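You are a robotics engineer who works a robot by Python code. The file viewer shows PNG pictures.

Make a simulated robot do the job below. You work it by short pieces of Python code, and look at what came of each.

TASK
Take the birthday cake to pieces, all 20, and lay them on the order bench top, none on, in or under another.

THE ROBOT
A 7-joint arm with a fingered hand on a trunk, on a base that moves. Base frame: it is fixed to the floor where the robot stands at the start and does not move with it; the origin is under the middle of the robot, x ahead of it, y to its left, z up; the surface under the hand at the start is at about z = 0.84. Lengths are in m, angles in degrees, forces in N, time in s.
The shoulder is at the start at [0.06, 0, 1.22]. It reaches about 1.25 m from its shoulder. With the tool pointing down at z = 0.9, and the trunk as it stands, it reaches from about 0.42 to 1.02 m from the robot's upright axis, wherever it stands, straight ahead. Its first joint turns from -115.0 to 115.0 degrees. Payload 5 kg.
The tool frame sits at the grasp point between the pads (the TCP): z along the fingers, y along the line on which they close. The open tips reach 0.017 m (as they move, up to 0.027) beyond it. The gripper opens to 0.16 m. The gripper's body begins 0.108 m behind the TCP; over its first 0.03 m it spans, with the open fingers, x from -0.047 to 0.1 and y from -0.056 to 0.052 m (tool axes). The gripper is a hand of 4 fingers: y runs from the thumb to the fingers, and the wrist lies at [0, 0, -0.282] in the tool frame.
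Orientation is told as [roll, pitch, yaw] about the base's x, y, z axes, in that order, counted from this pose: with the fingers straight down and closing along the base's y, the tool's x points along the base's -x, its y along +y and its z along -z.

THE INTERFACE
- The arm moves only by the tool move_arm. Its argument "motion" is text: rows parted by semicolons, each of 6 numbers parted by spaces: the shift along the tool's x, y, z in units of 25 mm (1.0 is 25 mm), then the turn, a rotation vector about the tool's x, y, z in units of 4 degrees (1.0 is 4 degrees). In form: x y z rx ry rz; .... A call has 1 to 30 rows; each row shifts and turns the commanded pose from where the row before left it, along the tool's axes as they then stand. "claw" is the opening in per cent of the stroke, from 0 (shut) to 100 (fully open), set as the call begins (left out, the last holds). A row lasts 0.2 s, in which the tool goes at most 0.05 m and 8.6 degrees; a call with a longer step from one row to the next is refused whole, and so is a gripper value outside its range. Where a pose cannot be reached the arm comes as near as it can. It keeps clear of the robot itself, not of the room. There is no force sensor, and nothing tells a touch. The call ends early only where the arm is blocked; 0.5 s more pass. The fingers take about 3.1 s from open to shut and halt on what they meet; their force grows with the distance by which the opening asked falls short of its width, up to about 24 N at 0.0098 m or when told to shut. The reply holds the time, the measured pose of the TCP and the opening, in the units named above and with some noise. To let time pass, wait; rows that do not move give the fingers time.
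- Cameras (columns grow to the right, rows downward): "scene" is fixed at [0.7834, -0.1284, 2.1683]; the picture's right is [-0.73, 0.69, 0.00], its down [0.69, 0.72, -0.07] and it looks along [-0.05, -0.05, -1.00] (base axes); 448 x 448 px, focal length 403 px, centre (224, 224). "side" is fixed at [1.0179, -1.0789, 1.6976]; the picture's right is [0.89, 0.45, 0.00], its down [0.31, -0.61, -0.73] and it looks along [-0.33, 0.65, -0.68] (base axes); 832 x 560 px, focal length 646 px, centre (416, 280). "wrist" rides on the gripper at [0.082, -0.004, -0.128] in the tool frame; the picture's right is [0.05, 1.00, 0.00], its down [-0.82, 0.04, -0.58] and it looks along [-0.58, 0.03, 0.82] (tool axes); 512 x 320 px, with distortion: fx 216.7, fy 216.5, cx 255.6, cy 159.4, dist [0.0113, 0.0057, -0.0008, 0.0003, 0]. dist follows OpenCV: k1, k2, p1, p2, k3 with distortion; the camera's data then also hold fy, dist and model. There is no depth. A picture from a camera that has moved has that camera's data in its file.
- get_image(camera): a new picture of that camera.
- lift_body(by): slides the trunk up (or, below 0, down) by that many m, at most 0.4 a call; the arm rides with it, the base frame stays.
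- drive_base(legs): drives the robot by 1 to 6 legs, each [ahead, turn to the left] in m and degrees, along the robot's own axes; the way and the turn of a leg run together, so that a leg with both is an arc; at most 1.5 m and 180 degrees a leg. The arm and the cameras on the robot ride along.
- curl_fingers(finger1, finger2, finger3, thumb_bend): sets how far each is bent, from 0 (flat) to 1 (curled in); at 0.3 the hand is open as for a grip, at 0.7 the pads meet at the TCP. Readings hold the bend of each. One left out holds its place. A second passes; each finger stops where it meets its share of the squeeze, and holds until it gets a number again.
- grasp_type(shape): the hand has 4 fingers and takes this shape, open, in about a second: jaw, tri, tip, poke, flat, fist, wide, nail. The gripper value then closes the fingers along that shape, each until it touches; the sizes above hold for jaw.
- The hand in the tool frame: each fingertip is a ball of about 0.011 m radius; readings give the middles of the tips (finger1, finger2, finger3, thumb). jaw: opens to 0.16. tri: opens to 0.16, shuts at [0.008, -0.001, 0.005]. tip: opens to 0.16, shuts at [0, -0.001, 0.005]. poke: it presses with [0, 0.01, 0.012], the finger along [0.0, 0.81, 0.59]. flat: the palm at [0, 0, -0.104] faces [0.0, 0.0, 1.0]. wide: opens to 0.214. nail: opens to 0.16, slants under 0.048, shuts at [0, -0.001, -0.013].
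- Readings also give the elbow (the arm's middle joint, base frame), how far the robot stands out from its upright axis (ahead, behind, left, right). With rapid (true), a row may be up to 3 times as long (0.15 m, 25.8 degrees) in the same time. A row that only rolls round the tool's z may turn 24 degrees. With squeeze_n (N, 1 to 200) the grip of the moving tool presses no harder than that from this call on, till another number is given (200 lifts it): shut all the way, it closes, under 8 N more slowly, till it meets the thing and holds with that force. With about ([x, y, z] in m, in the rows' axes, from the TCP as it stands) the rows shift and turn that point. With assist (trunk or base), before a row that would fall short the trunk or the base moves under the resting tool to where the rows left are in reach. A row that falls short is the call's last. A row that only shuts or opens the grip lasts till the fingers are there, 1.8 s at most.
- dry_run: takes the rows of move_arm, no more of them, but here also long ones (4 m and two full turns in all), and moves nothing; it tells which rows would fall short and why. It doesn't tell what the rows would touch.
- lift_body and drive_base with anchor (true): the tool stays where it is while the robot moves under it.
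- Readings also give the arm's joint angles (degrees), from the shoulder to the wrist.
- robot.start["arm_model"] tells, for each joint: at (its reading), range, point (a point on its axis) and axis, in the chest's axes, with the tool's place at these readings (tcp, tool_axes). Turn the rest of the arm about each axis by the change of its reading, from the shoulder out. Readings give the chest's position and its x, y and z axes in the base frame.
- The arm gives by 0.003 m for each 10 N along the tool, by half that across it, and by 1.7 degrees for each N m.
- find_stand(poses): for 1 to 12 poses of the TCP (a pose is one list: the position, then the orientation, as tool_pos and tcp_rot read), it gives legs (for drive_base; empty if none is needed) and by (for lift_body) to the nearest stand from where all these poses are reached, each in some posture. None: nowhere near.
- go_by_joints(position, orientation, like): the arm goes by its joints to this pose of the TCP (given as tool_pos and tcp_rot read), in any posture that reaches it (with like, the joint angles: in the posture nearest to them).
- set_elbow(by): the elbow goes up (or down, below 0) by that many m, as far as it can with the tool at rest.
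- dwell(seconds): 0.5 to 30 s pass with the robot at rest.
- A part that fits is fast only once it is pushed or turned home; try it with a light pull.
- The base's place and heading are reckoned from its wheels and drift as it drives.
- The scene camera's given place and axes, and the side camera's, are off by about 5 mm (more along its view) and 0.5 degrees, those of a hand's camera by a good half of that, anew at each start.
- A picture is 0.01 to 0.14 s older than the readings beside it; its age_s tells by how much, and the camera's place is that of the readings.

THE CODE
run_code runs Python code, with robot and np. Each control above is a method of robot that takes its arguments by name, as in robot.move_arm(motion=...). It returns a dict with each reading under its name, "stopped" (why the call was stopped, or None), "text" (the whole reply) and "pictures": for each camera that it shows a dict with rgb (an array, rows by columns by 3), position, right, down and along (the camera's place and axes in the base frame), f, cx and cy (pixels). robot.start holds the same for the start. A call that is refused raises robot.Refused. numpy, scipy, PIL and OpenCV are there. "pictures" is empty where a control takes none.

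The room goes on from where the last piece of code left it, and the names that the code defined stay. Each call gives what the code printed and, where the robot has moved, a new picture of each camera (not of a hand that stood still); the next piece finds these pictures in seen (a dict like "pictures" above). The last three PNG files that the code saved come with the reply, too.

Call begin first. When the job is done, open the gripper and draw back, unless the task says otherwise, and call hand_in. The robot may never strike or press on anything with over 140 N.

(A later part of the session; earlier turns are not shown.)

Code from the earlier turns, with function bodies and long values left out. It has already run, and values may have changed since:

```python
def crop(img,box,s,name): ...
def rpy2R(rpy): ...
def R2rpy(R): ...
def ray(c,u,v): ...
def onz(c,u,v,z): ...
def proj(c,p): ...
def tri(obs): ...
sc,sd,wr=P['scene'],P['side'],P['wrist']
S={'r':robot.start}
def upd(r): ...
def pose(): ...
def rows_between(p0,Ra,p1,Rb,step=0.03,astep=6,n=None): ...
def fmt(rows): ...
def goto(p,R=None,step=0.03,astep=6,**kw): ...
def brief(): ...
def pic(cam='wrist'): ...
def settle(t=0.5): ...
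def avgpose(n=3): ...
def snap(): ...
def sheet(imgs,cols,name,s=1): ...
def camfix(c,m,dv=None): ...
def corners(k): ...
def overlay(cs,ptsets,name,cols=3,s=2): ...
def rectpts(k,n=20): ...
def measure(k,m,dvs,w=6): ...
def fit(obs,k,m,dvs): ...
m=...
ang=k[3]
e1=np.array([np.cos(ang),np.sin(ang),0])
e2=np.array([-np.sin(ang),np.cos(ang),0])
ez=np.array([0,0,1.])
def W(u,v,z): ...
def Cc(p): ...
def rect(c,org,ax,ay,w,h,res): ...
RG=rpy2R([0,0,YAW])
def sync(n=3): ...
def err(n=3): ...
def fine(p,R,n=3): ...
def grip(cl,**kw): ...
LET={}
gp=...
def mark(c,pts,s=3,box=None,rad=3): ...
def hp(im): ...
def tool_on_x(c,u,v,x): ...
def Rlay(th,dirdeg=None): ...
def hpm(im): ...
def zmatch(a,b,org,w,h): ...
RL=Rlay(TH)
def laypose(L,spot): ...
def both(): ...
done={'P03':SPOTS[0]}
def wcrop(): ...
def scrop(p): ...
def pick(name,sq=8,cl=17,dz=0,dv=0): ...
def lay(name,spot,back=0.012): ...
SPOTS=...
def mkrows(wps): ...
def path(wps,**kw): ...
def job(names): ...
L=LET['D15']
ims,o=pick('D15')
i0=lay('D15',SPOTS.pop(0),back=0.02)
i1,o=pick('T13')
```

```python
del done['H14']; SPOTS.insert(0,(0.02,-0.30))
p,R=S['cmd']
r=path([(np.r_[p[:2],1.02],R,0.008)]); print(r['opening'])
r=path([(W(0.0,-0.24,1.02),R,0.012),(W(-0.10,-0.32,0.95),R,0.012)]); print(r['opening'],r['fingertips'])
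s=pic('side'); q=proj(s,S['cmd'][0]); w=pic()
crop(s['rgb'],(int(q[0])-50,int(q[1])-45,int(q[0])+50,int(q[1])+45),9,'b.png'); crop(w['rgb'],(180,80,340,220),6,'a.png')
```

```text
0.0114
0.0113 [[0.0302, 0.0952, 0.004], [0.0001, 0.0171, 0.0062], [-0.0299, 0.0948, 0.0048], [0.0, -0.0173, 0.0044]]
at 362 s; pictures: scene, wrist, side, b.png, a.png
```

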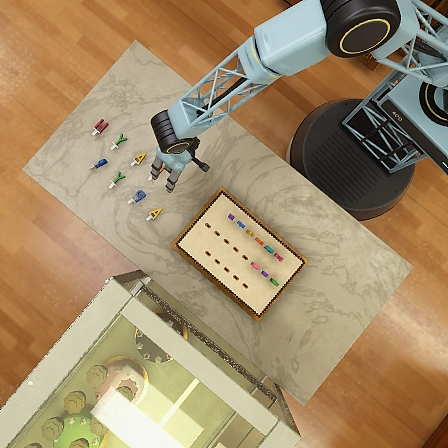

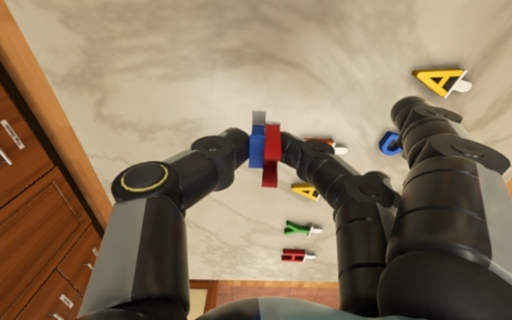

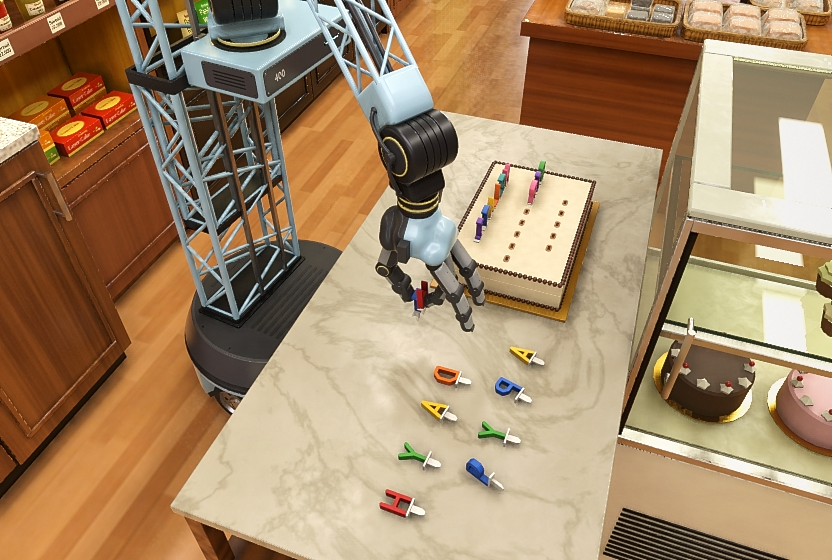

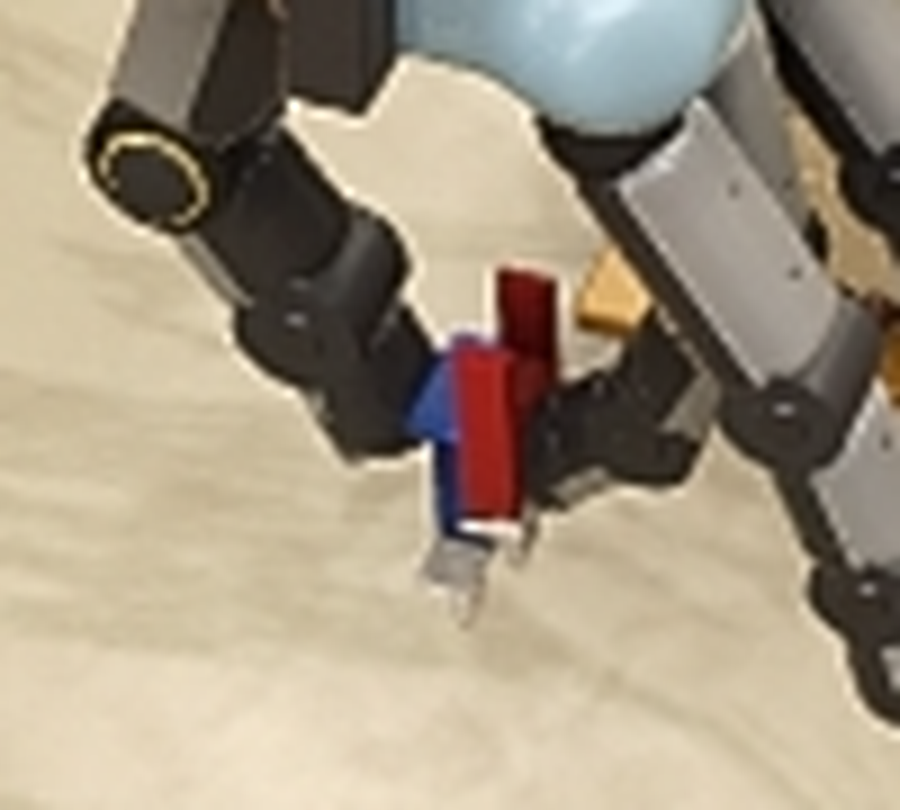

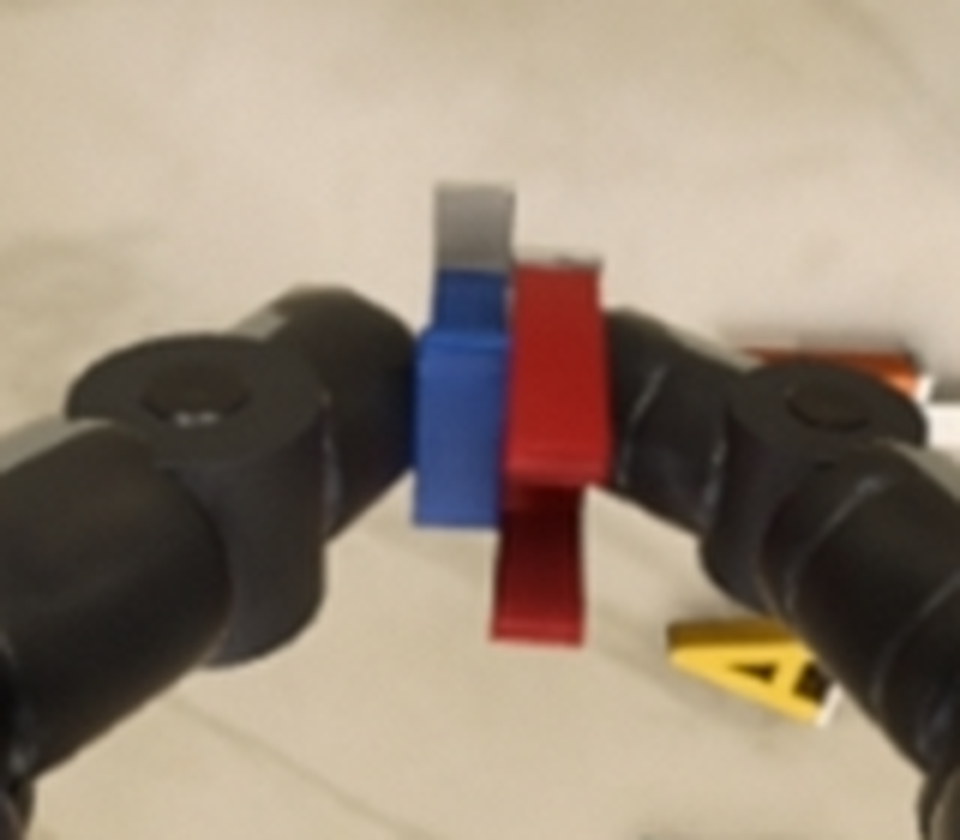

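```python
spot=(-0.10,-0.40); pl=laypose(LET['T13'],spot)
path([(pl+ez*0.06,RL,0.012,3)]); fine(pl+ez*0.03,RL,3); r=path([(pl,RL,0.005)]); print(r['opening']); brief()
ims=[wcrop(),scrop(pl)]
r=grip(16); print(r['opening']); ims+=[wcrop(),scrop(pl)]
sheet(ims,2,'a.png',3)
```

```text
0.0114
t 371.3 pos [0.6423, -0.4828, 0.8874] rot [45.4, 0.0, -84.9] open 0.0114 q [89.5, 66.8, 49.5, 106.4, -11.8, 2.9, -64.1] chest [-0.0007, -0.0001, 1.2217]
0.0253
at 373 s; pictures: scene, wrist, side, a.png
```

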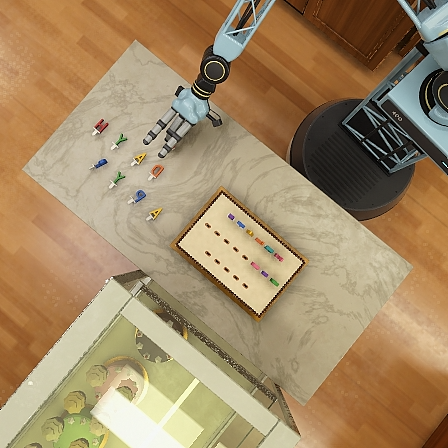

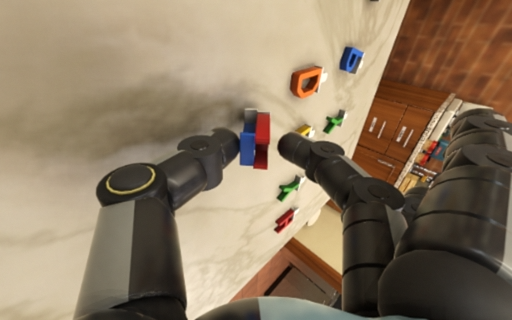

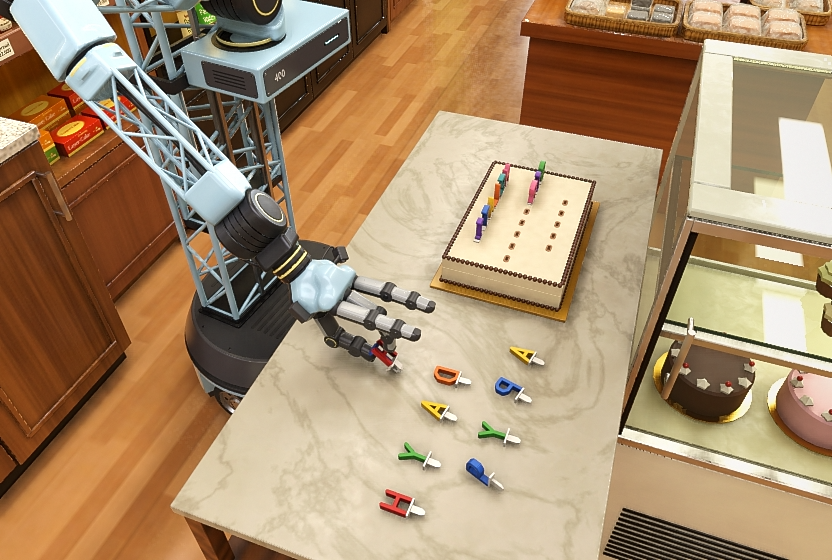

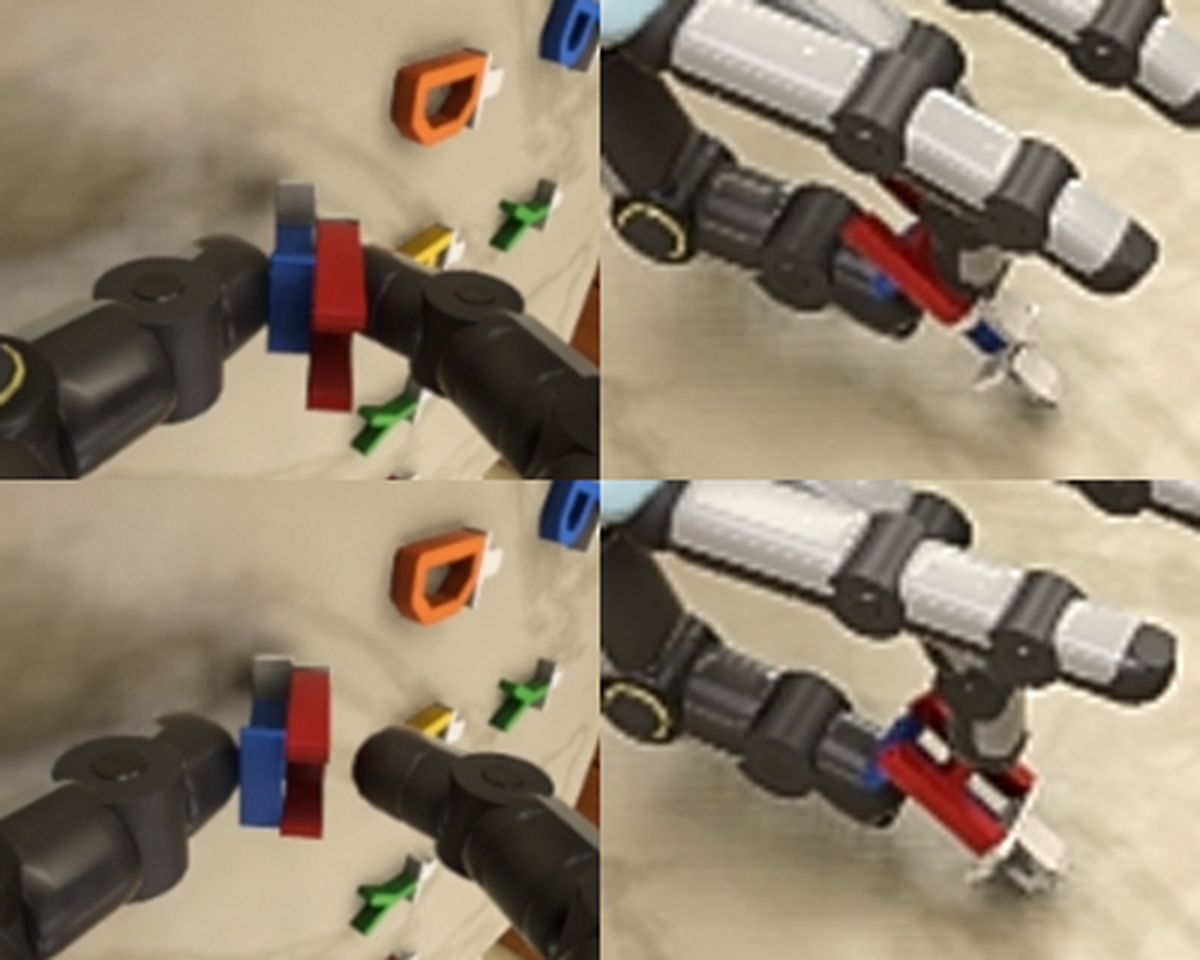

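```python
ims=[]
path([(pl-e1*0.012+e2*0.006-ez*0.004,RL,0.003)]); ims+=[wcrop(),scrop(pl)]
path([(pl-e1*0.04+e2*0.012-ez*0.004,RL,0.004)]); ims+=[wcrop(),scrop(pl)]
sheet(ims,2,'a.png',3)
```

```text
at 376 s; pictures: scene, wrist, side, a.png
```

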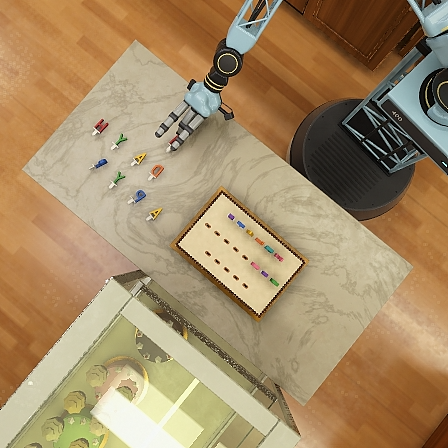

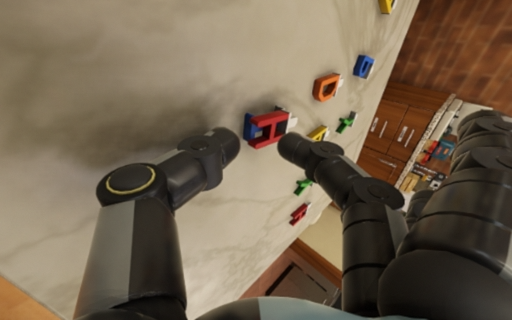

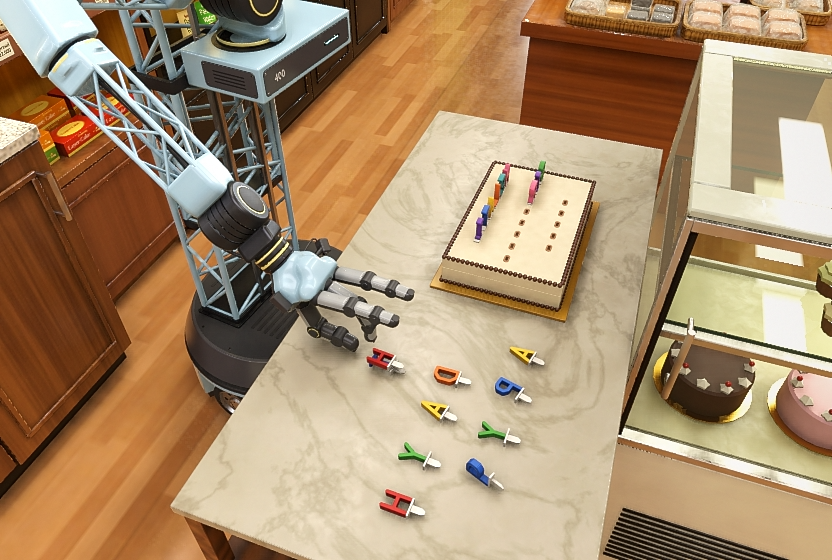

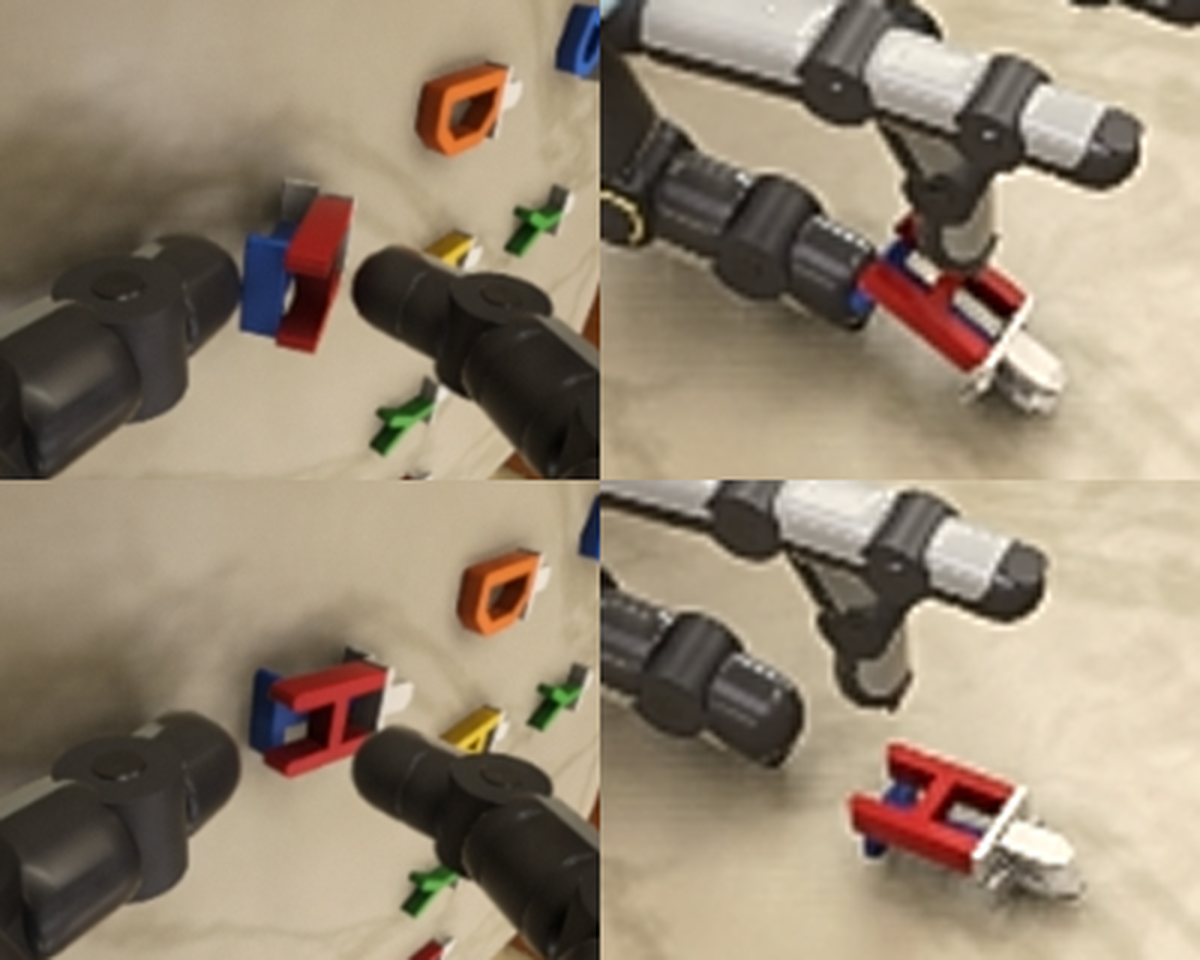

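```python
done['T13']=spot
p,R=S['cmd']; RW=rpy2R([0,0,np.degrees(ang)])
path([(p+ez*0.08,RL,0.02),(W(-0.13,-0.40,0.99),RG,0.02,5)]); h0=camfix(snap(),m)
path([(W(-0.08,-0.40,0.98),RW,0.02,8)],claw=32); sync(); h1=camfix(snap(),m)
path([(W(-0.135,-0.40,0.92),RW,0.02,8)]); h2=camfix(snap(),m); brief()
ims=[]
for h in (h0,h1,h2):
    im=rect(h,W(-0.08,-0.35,0.861),-e2,-e1,500,500,0.0002)
    im[::50,::3]=0; im[::3,::50]=0; ims.append(im)
sheet(ims,3,'a.png')
```

```text
t 389.9 pos [0.6487, -0.4848, 0.9188] rot [0.2, 0.0, 5.4] open 0.0502 q [61.3, 56.1, 34.6, 85.7, -37.5, 50.3, -109.5] chest [0.0001, -0.0001, 1.2196]
at 390 s; pictures: scene, wrist, side, a.png
```

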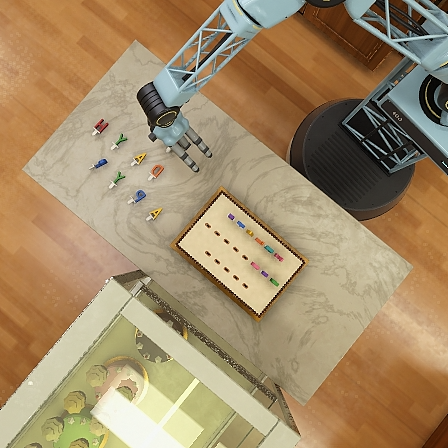

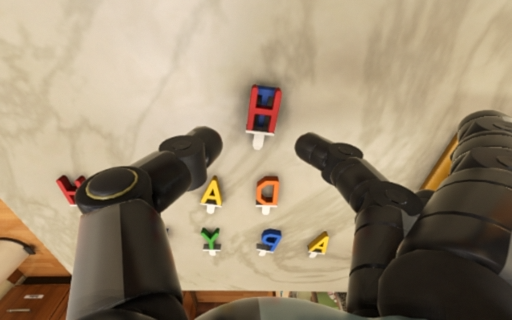

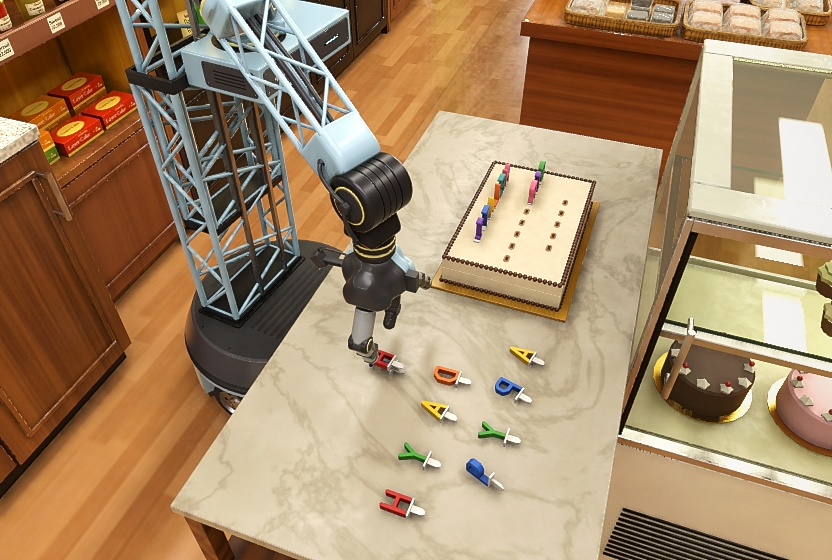

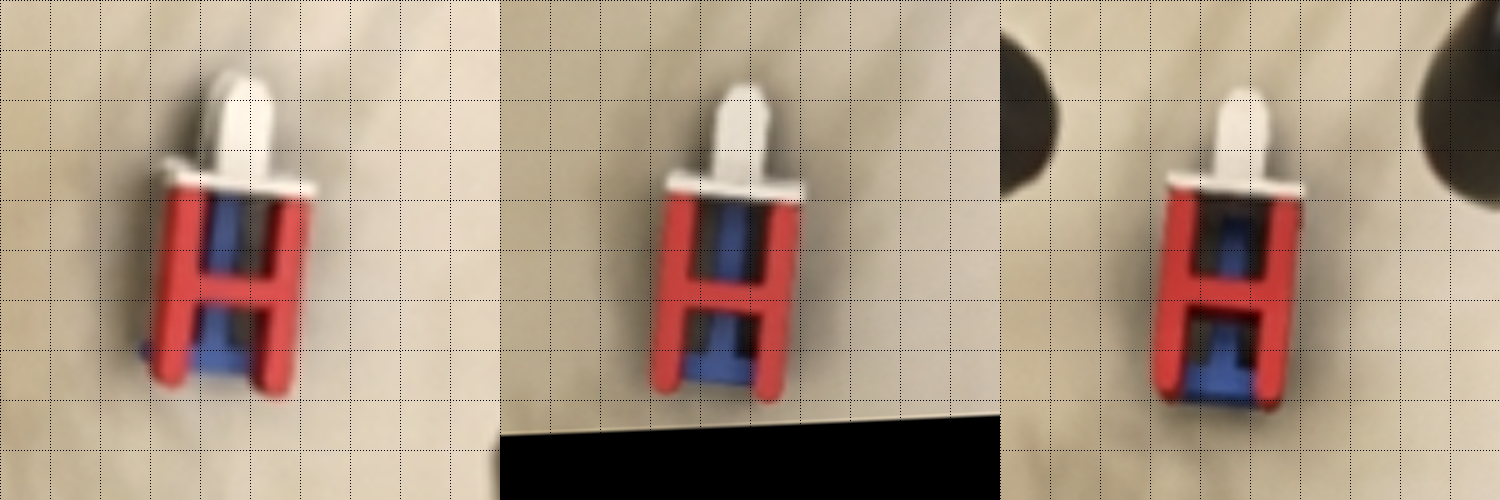

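```python
RH=rpy2R([0,0,np.degrees(ang)-4.5]); tg=W(-0.136,-0.3958,0.8615)
path([(tg+ez*0.035,RH,0.01)],claw=28); fine(tg+ez*0.03,RH,5)
path([(tg+ez*0.003,RH,0.006)]); e,_=err(5); print(e)
S['cmd']=(tg+ez*0.003+e/1000*0.7,RH); path([(tg,RH)])
ims=[wcrop(),scrop(tg)]
grip(0,squeeze_n=5); r=settle(0.8); print(r['opening'],r['fingertips']); ims+=[wcrop(),scrop(tg)]
r=path([(tg+ez*0.025,RH,0.005)]); print(r['opening']); ims+=[wcrop(),scrop(tg)]
sheet(ims,2,'a.png',2.5)
```

```text
[-0.7897  1.0304 -0.42  ]
0.023 [[0.0306, 0.1022, 0.0012], [-0.0005, 0.0226, 0.0065], [-0.0292, 0.1009, 0.0021], [0.0006, -0.024, 0.004]]
0.023
at 403 s; pictures: scene, wrist, side, a.png
```

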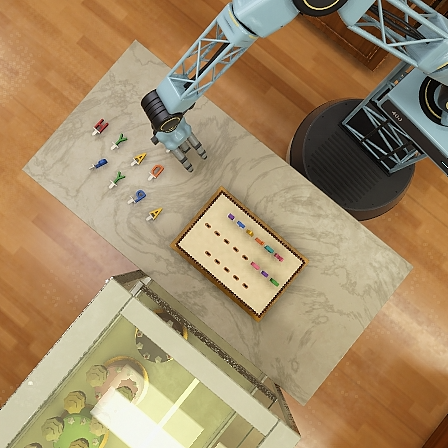

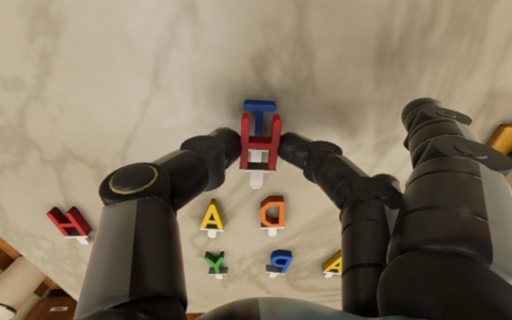

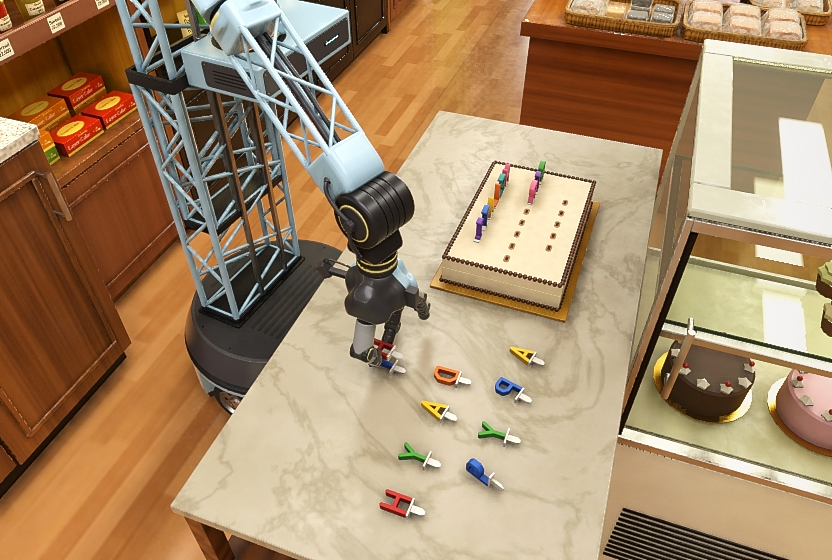

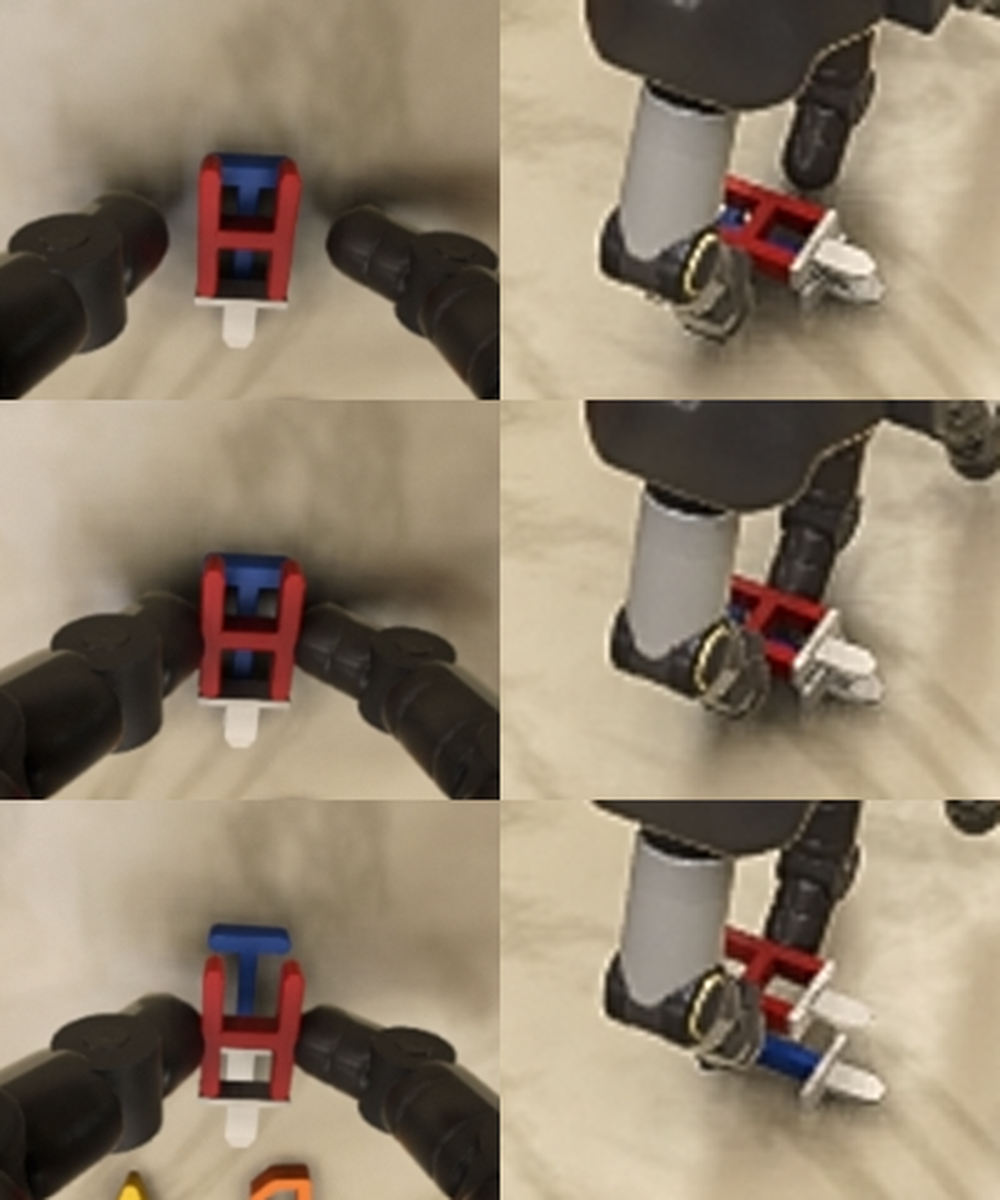

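```python
t2=W(-0.125,-0.54,0.8595)
path([(tg+ez*0.04,RH,0.01),(t2+ez*0.04,RH,0.015)]); fine(t2+ez*0.025,RH,4)
path([(t2,RH,0.005)]); ims=[wcrop(),scrop(t2)]
grip(26); ims+=[wcrop(),scrop(t2)]
path([(t2+ez*0.09,RH,0.015)]); ims+=[wcrop(),scrop(t2)]
done['H14']=(-0.085,-0.54); sheet(ims,2,'a.png',2.5); brief()
```

```text
t 413.3 pos [0.6727, -0.624, 0.9488] rot [0.3, 0.0, 0.9] open 0.04 q [61.7, 65.2, 35.4, 59.5, -35.2, 65.1, -119.2] chest [-0.0012, -0.0015, 1.2179]
at 413 s; pictures: scene, wrist, side, a.png
```

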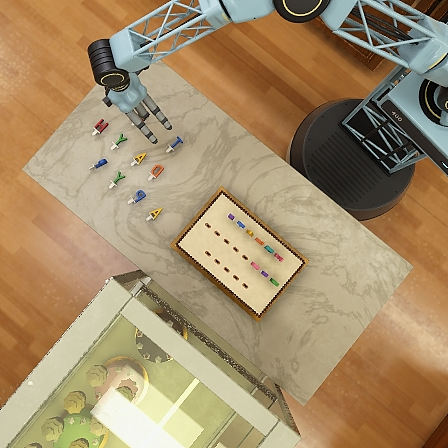

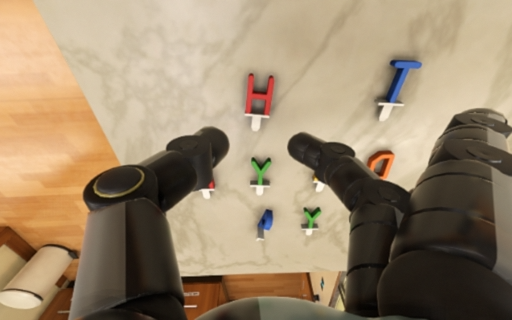

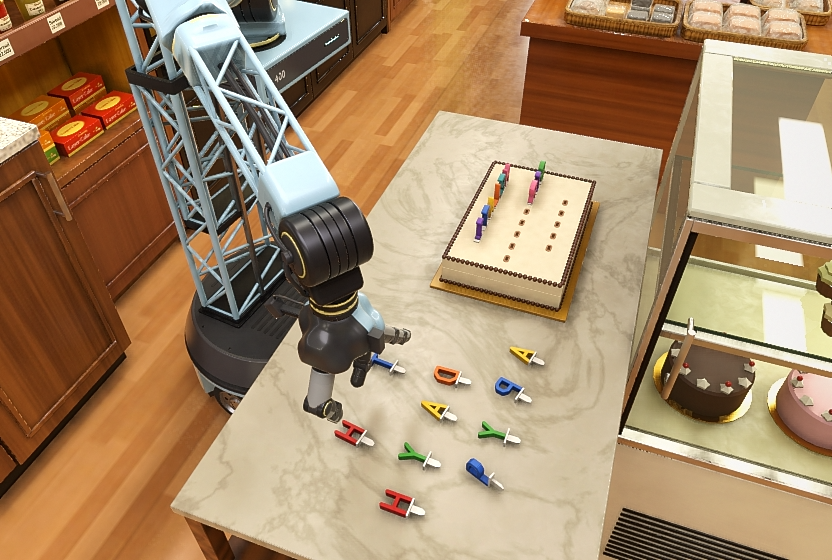

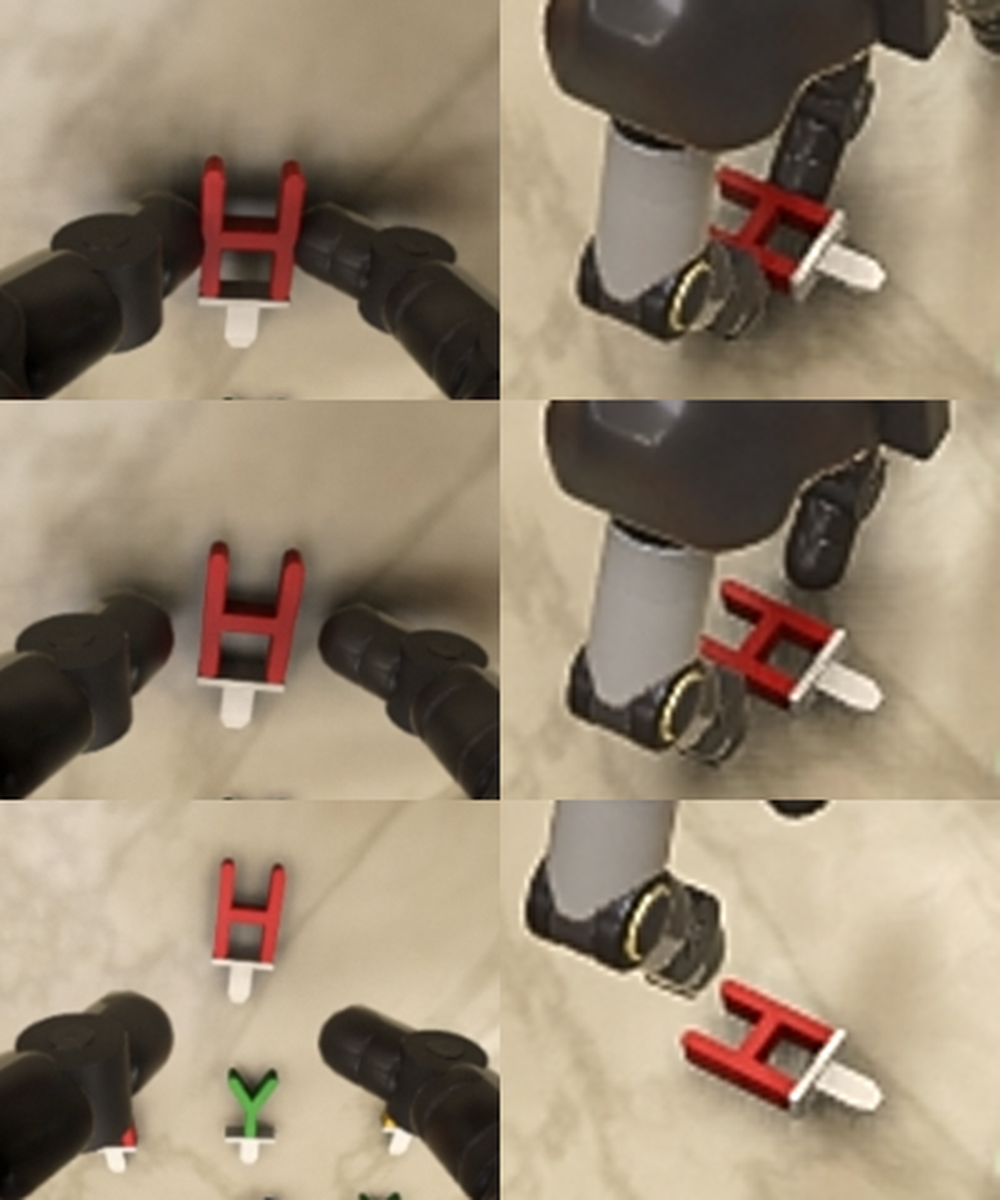

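```python
SPOTS=[(0.02,-0.30),(-0.08,-0.62),(-0.08,-0.468),(-0.08,-0.31)]+[(-0.19,v) for v in (-0.62,-0.54,-0.46,-0.38,-0.30)]
p,R=S['cmd']; path([(np.r_[p[:2],1.02],R,0.025),(W(-0.08,-0.35,1.03),RG,0.03,8)]); sync()
job(['R12'])
```

```text
R12 err [ 1.2 -1.1 -0.6] opening 0.0025 0.002 t 433.0
R12 laid; opening before release 0.002 t 446.4
t 446.4 pos [0.7086, -0.3776, 0.9641] rot [45.2, -0.1, -84.5] open 0.0203 q [77.9, 54.4, 47.6, 112.9, -19.7, -2.9, -40.2] chest [0.0009, -0.0, 1.2192]
at 446 s; pictures: scene, wrist, side, a.png
```

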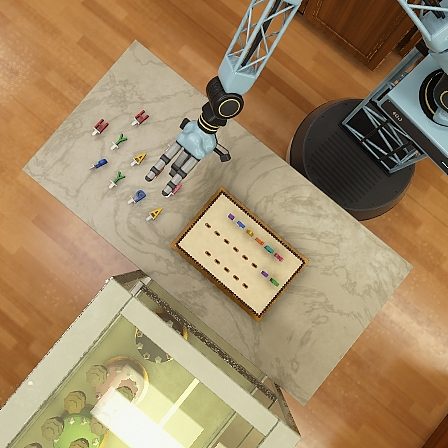

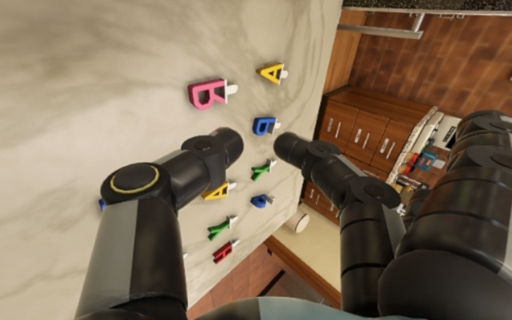

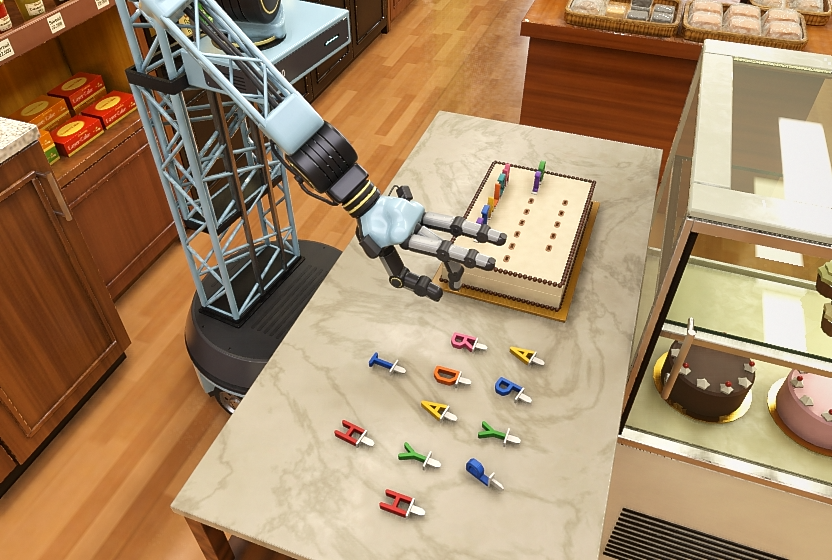

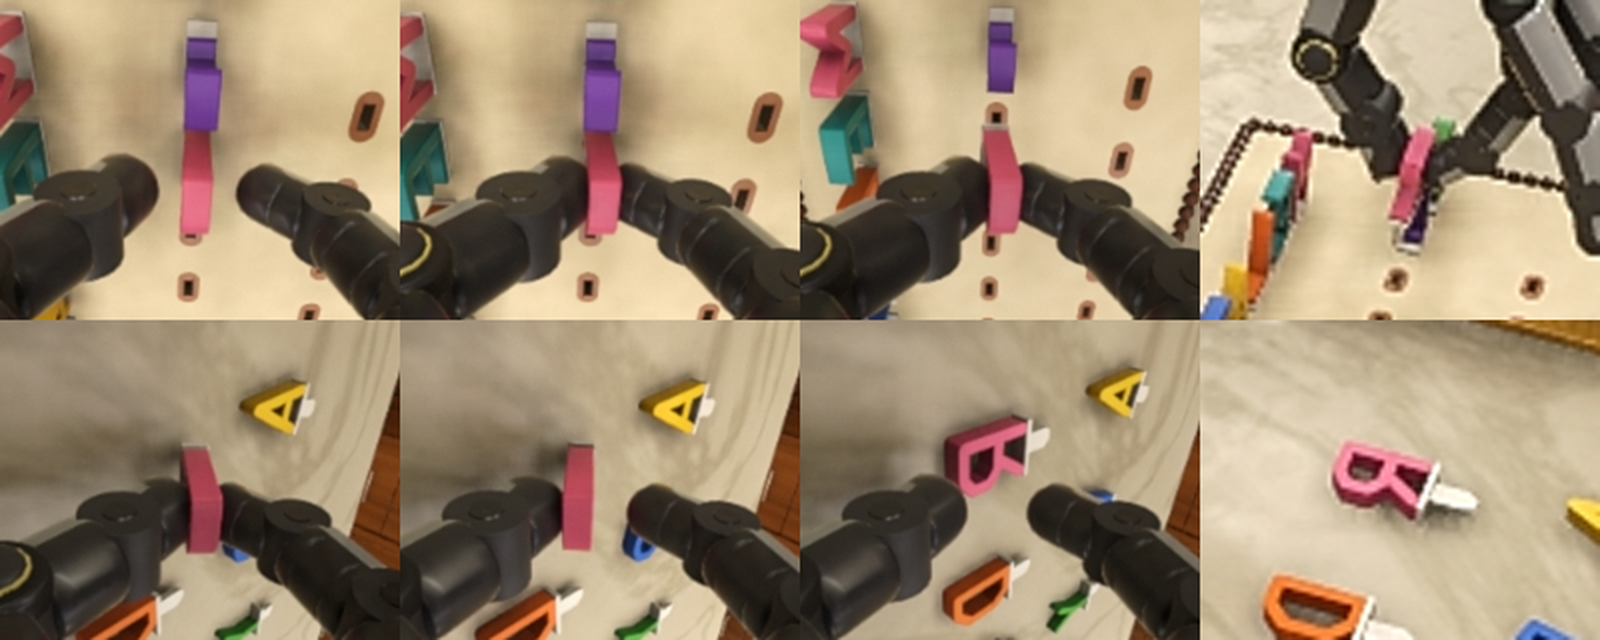

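```python
ims,o=pick('I11'); sheet(ims,4,'a.png',2)
```

```text
I11 err [ 0.1  0.4 -0.1] opening 0.0065 0.0065 t 461.3
at 461 s; pictures: scene, wrist, side, a.png
```

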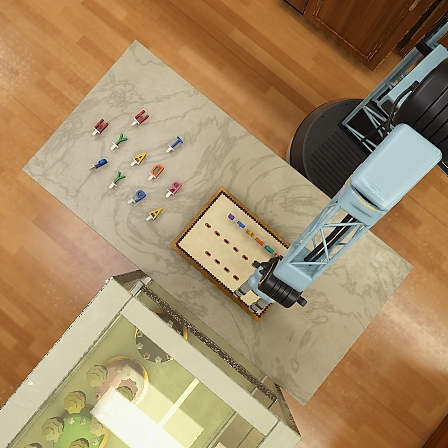

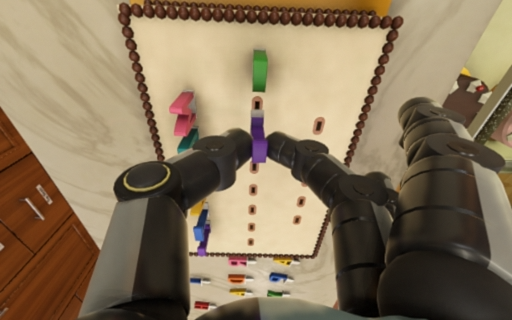

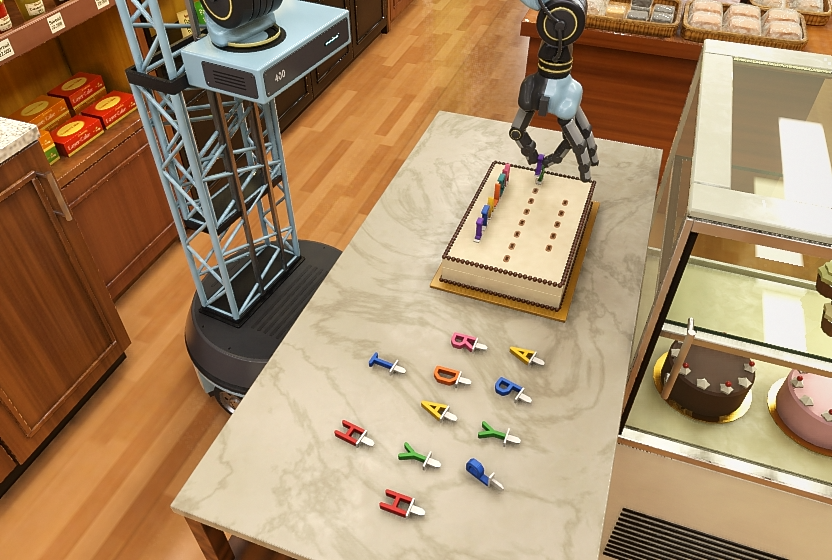

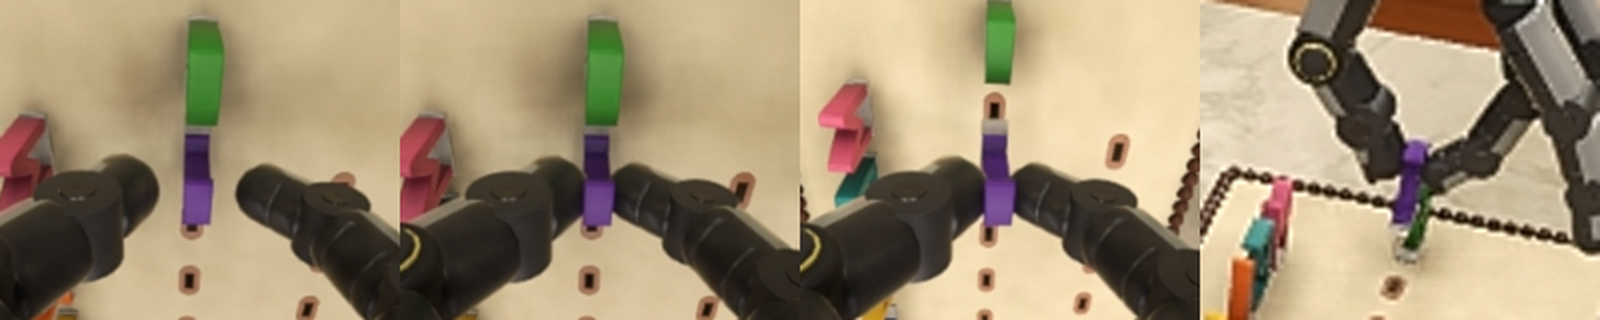

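```python
ims=lay('I11',SPOTS.pop(0),back=0.02); sheet(ims,4,'a.png',2); brief()
```

```text
I11 laid; opening before release 0.0064 t 476.1
t 476.1 pos [0.6372, -0.7035, 0.9672] rot [44.6, -0.1, -84.6] open 0.0197 q [88.2, 68.8, 48.6, 74.3, -2.2, 33.0, -74.8] chest [-0.0002, -0.0005, 1.2191]
at 476 s; pictures: scene, wrist, side, a.png
```

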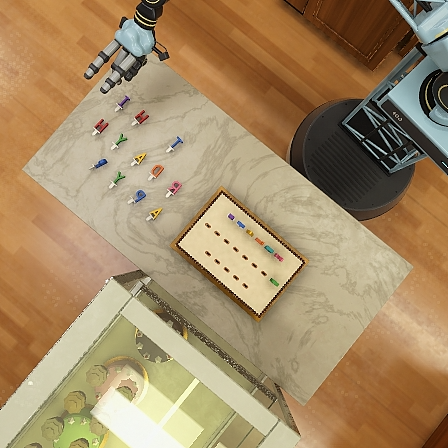

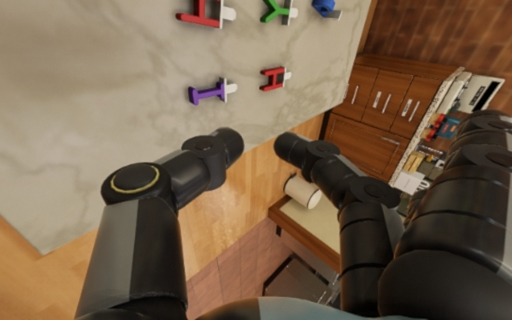

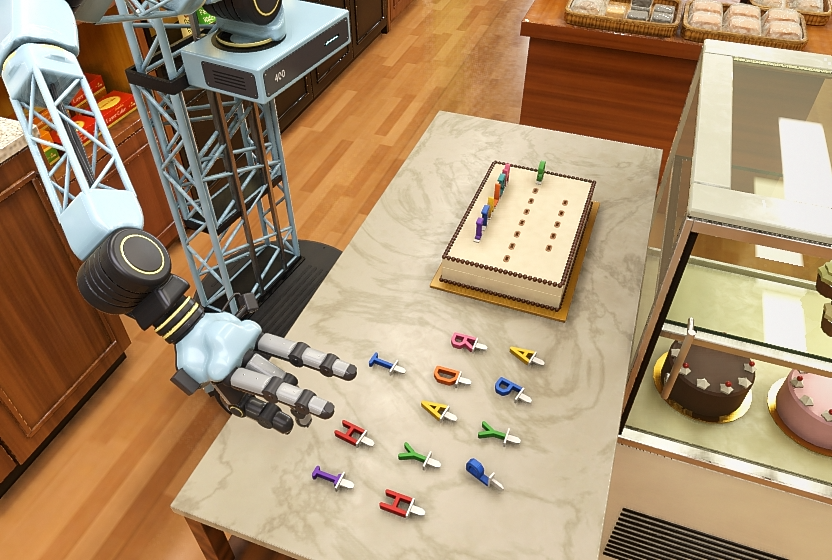

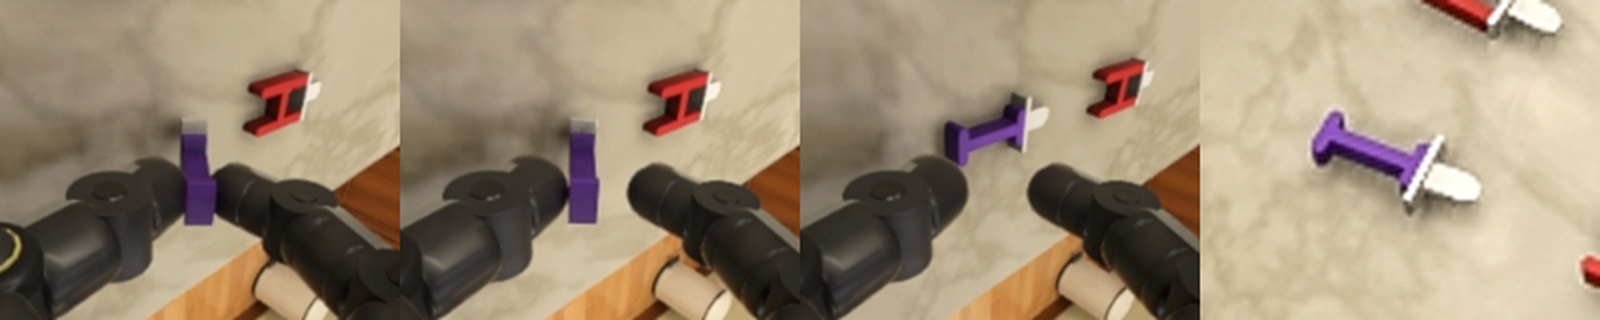

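```python
print(S['r']['elbow'],S['r']['stands out'])
job(['B10']); print(S['r']['elbow'],S['r']['stands out'])
```

```text
[0.1079, -0.4748, 1.3752] [0.731, 0.31, 0.35, 0.788]
B10 err [-0.1 -0.5 -0.9] opening 0.0051 0.005 t 492.9
B10 laid; opening before release 0.0046 t 506.6
t 506.6 pos [0.6268, -0.5536, 0.964] rot [44.7, 0.1, -84.6] open 0.0204 q [91.7, 60.5, 50.1, 100.1, 1.5, 15.1, -74.2] chest [-0.0001, -0.0, 1.2203]
[0.0797, -0.4467, 1.4446] [0.72, 0.31, 0.35, 0.633]
at 507 s; pictures: scene, wrist, side, a.png
```

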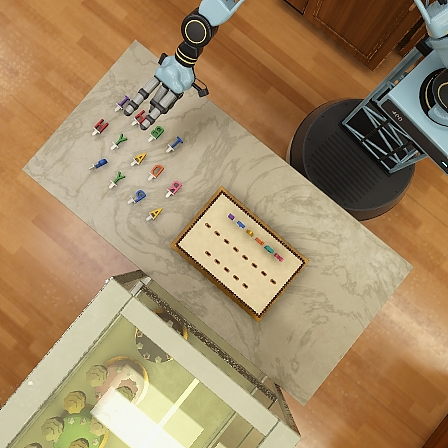

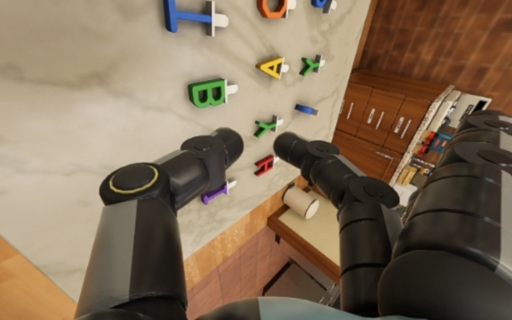

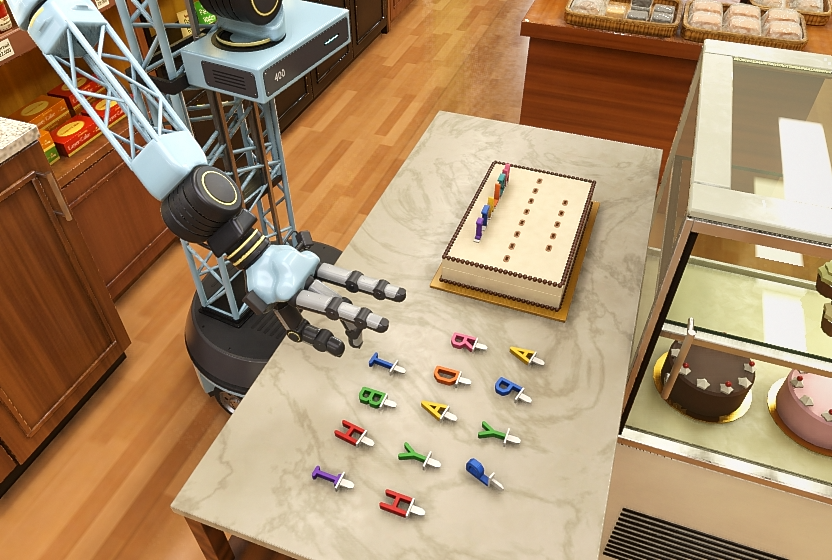

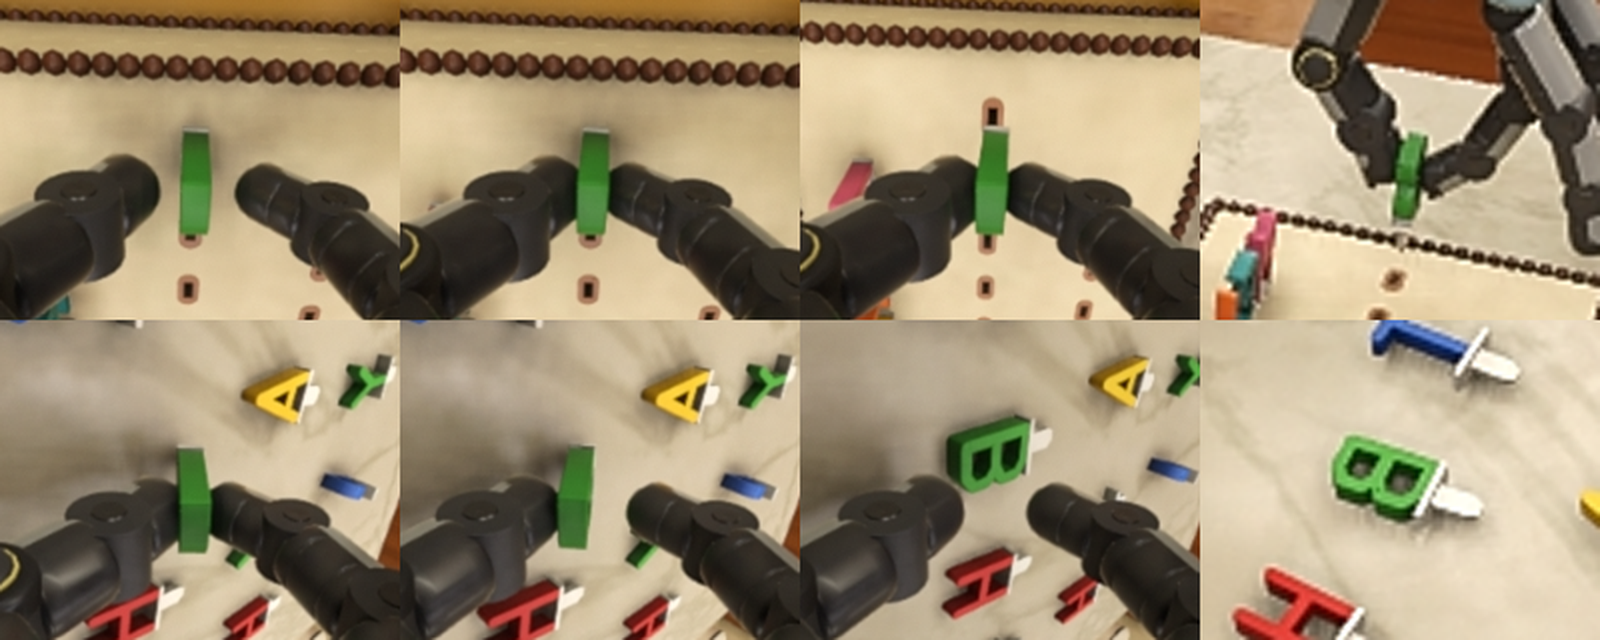

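```python
print([onz(sd,u,v,0).round(2) for u,v in [(130,345),(0,490),(120,300),(300,115)]])
i1,o=pick('I25')
if o>0.0045: i1+=lay('I25',SPOTS.pop(0),back=0.02)
sheet(i1,4,'a.png',2); brief(); print(S['r']['elbow'])
```

```text
[array([-0.54, -0.2 ,  0.  ]), array([-0.46, -0.78,  0.  ]), array([-0.73, -0.05,  0.  ]), array([-0.92,  1.4 ,  0.  ])]
I25 err [ 1.1 -0.5 -1.2] opening 0.0087 0.0088 t 522.1
I25 laid; opening before release 0.0088 t 533.8
t 533.8 pos [0.6085, -0.3945, 0.9695] rot [44.8, 0.1, -84.7] open 0.0221 q [92.2, 54.2, 53.1, 121.5, -2.6, -2.2, -64.6] chest [-0.0003, -0.0001, 1.2203]
[0.076, -0.4208, 1.4918]
at 534 s; pictures: scene, wrist, side, a.png
```

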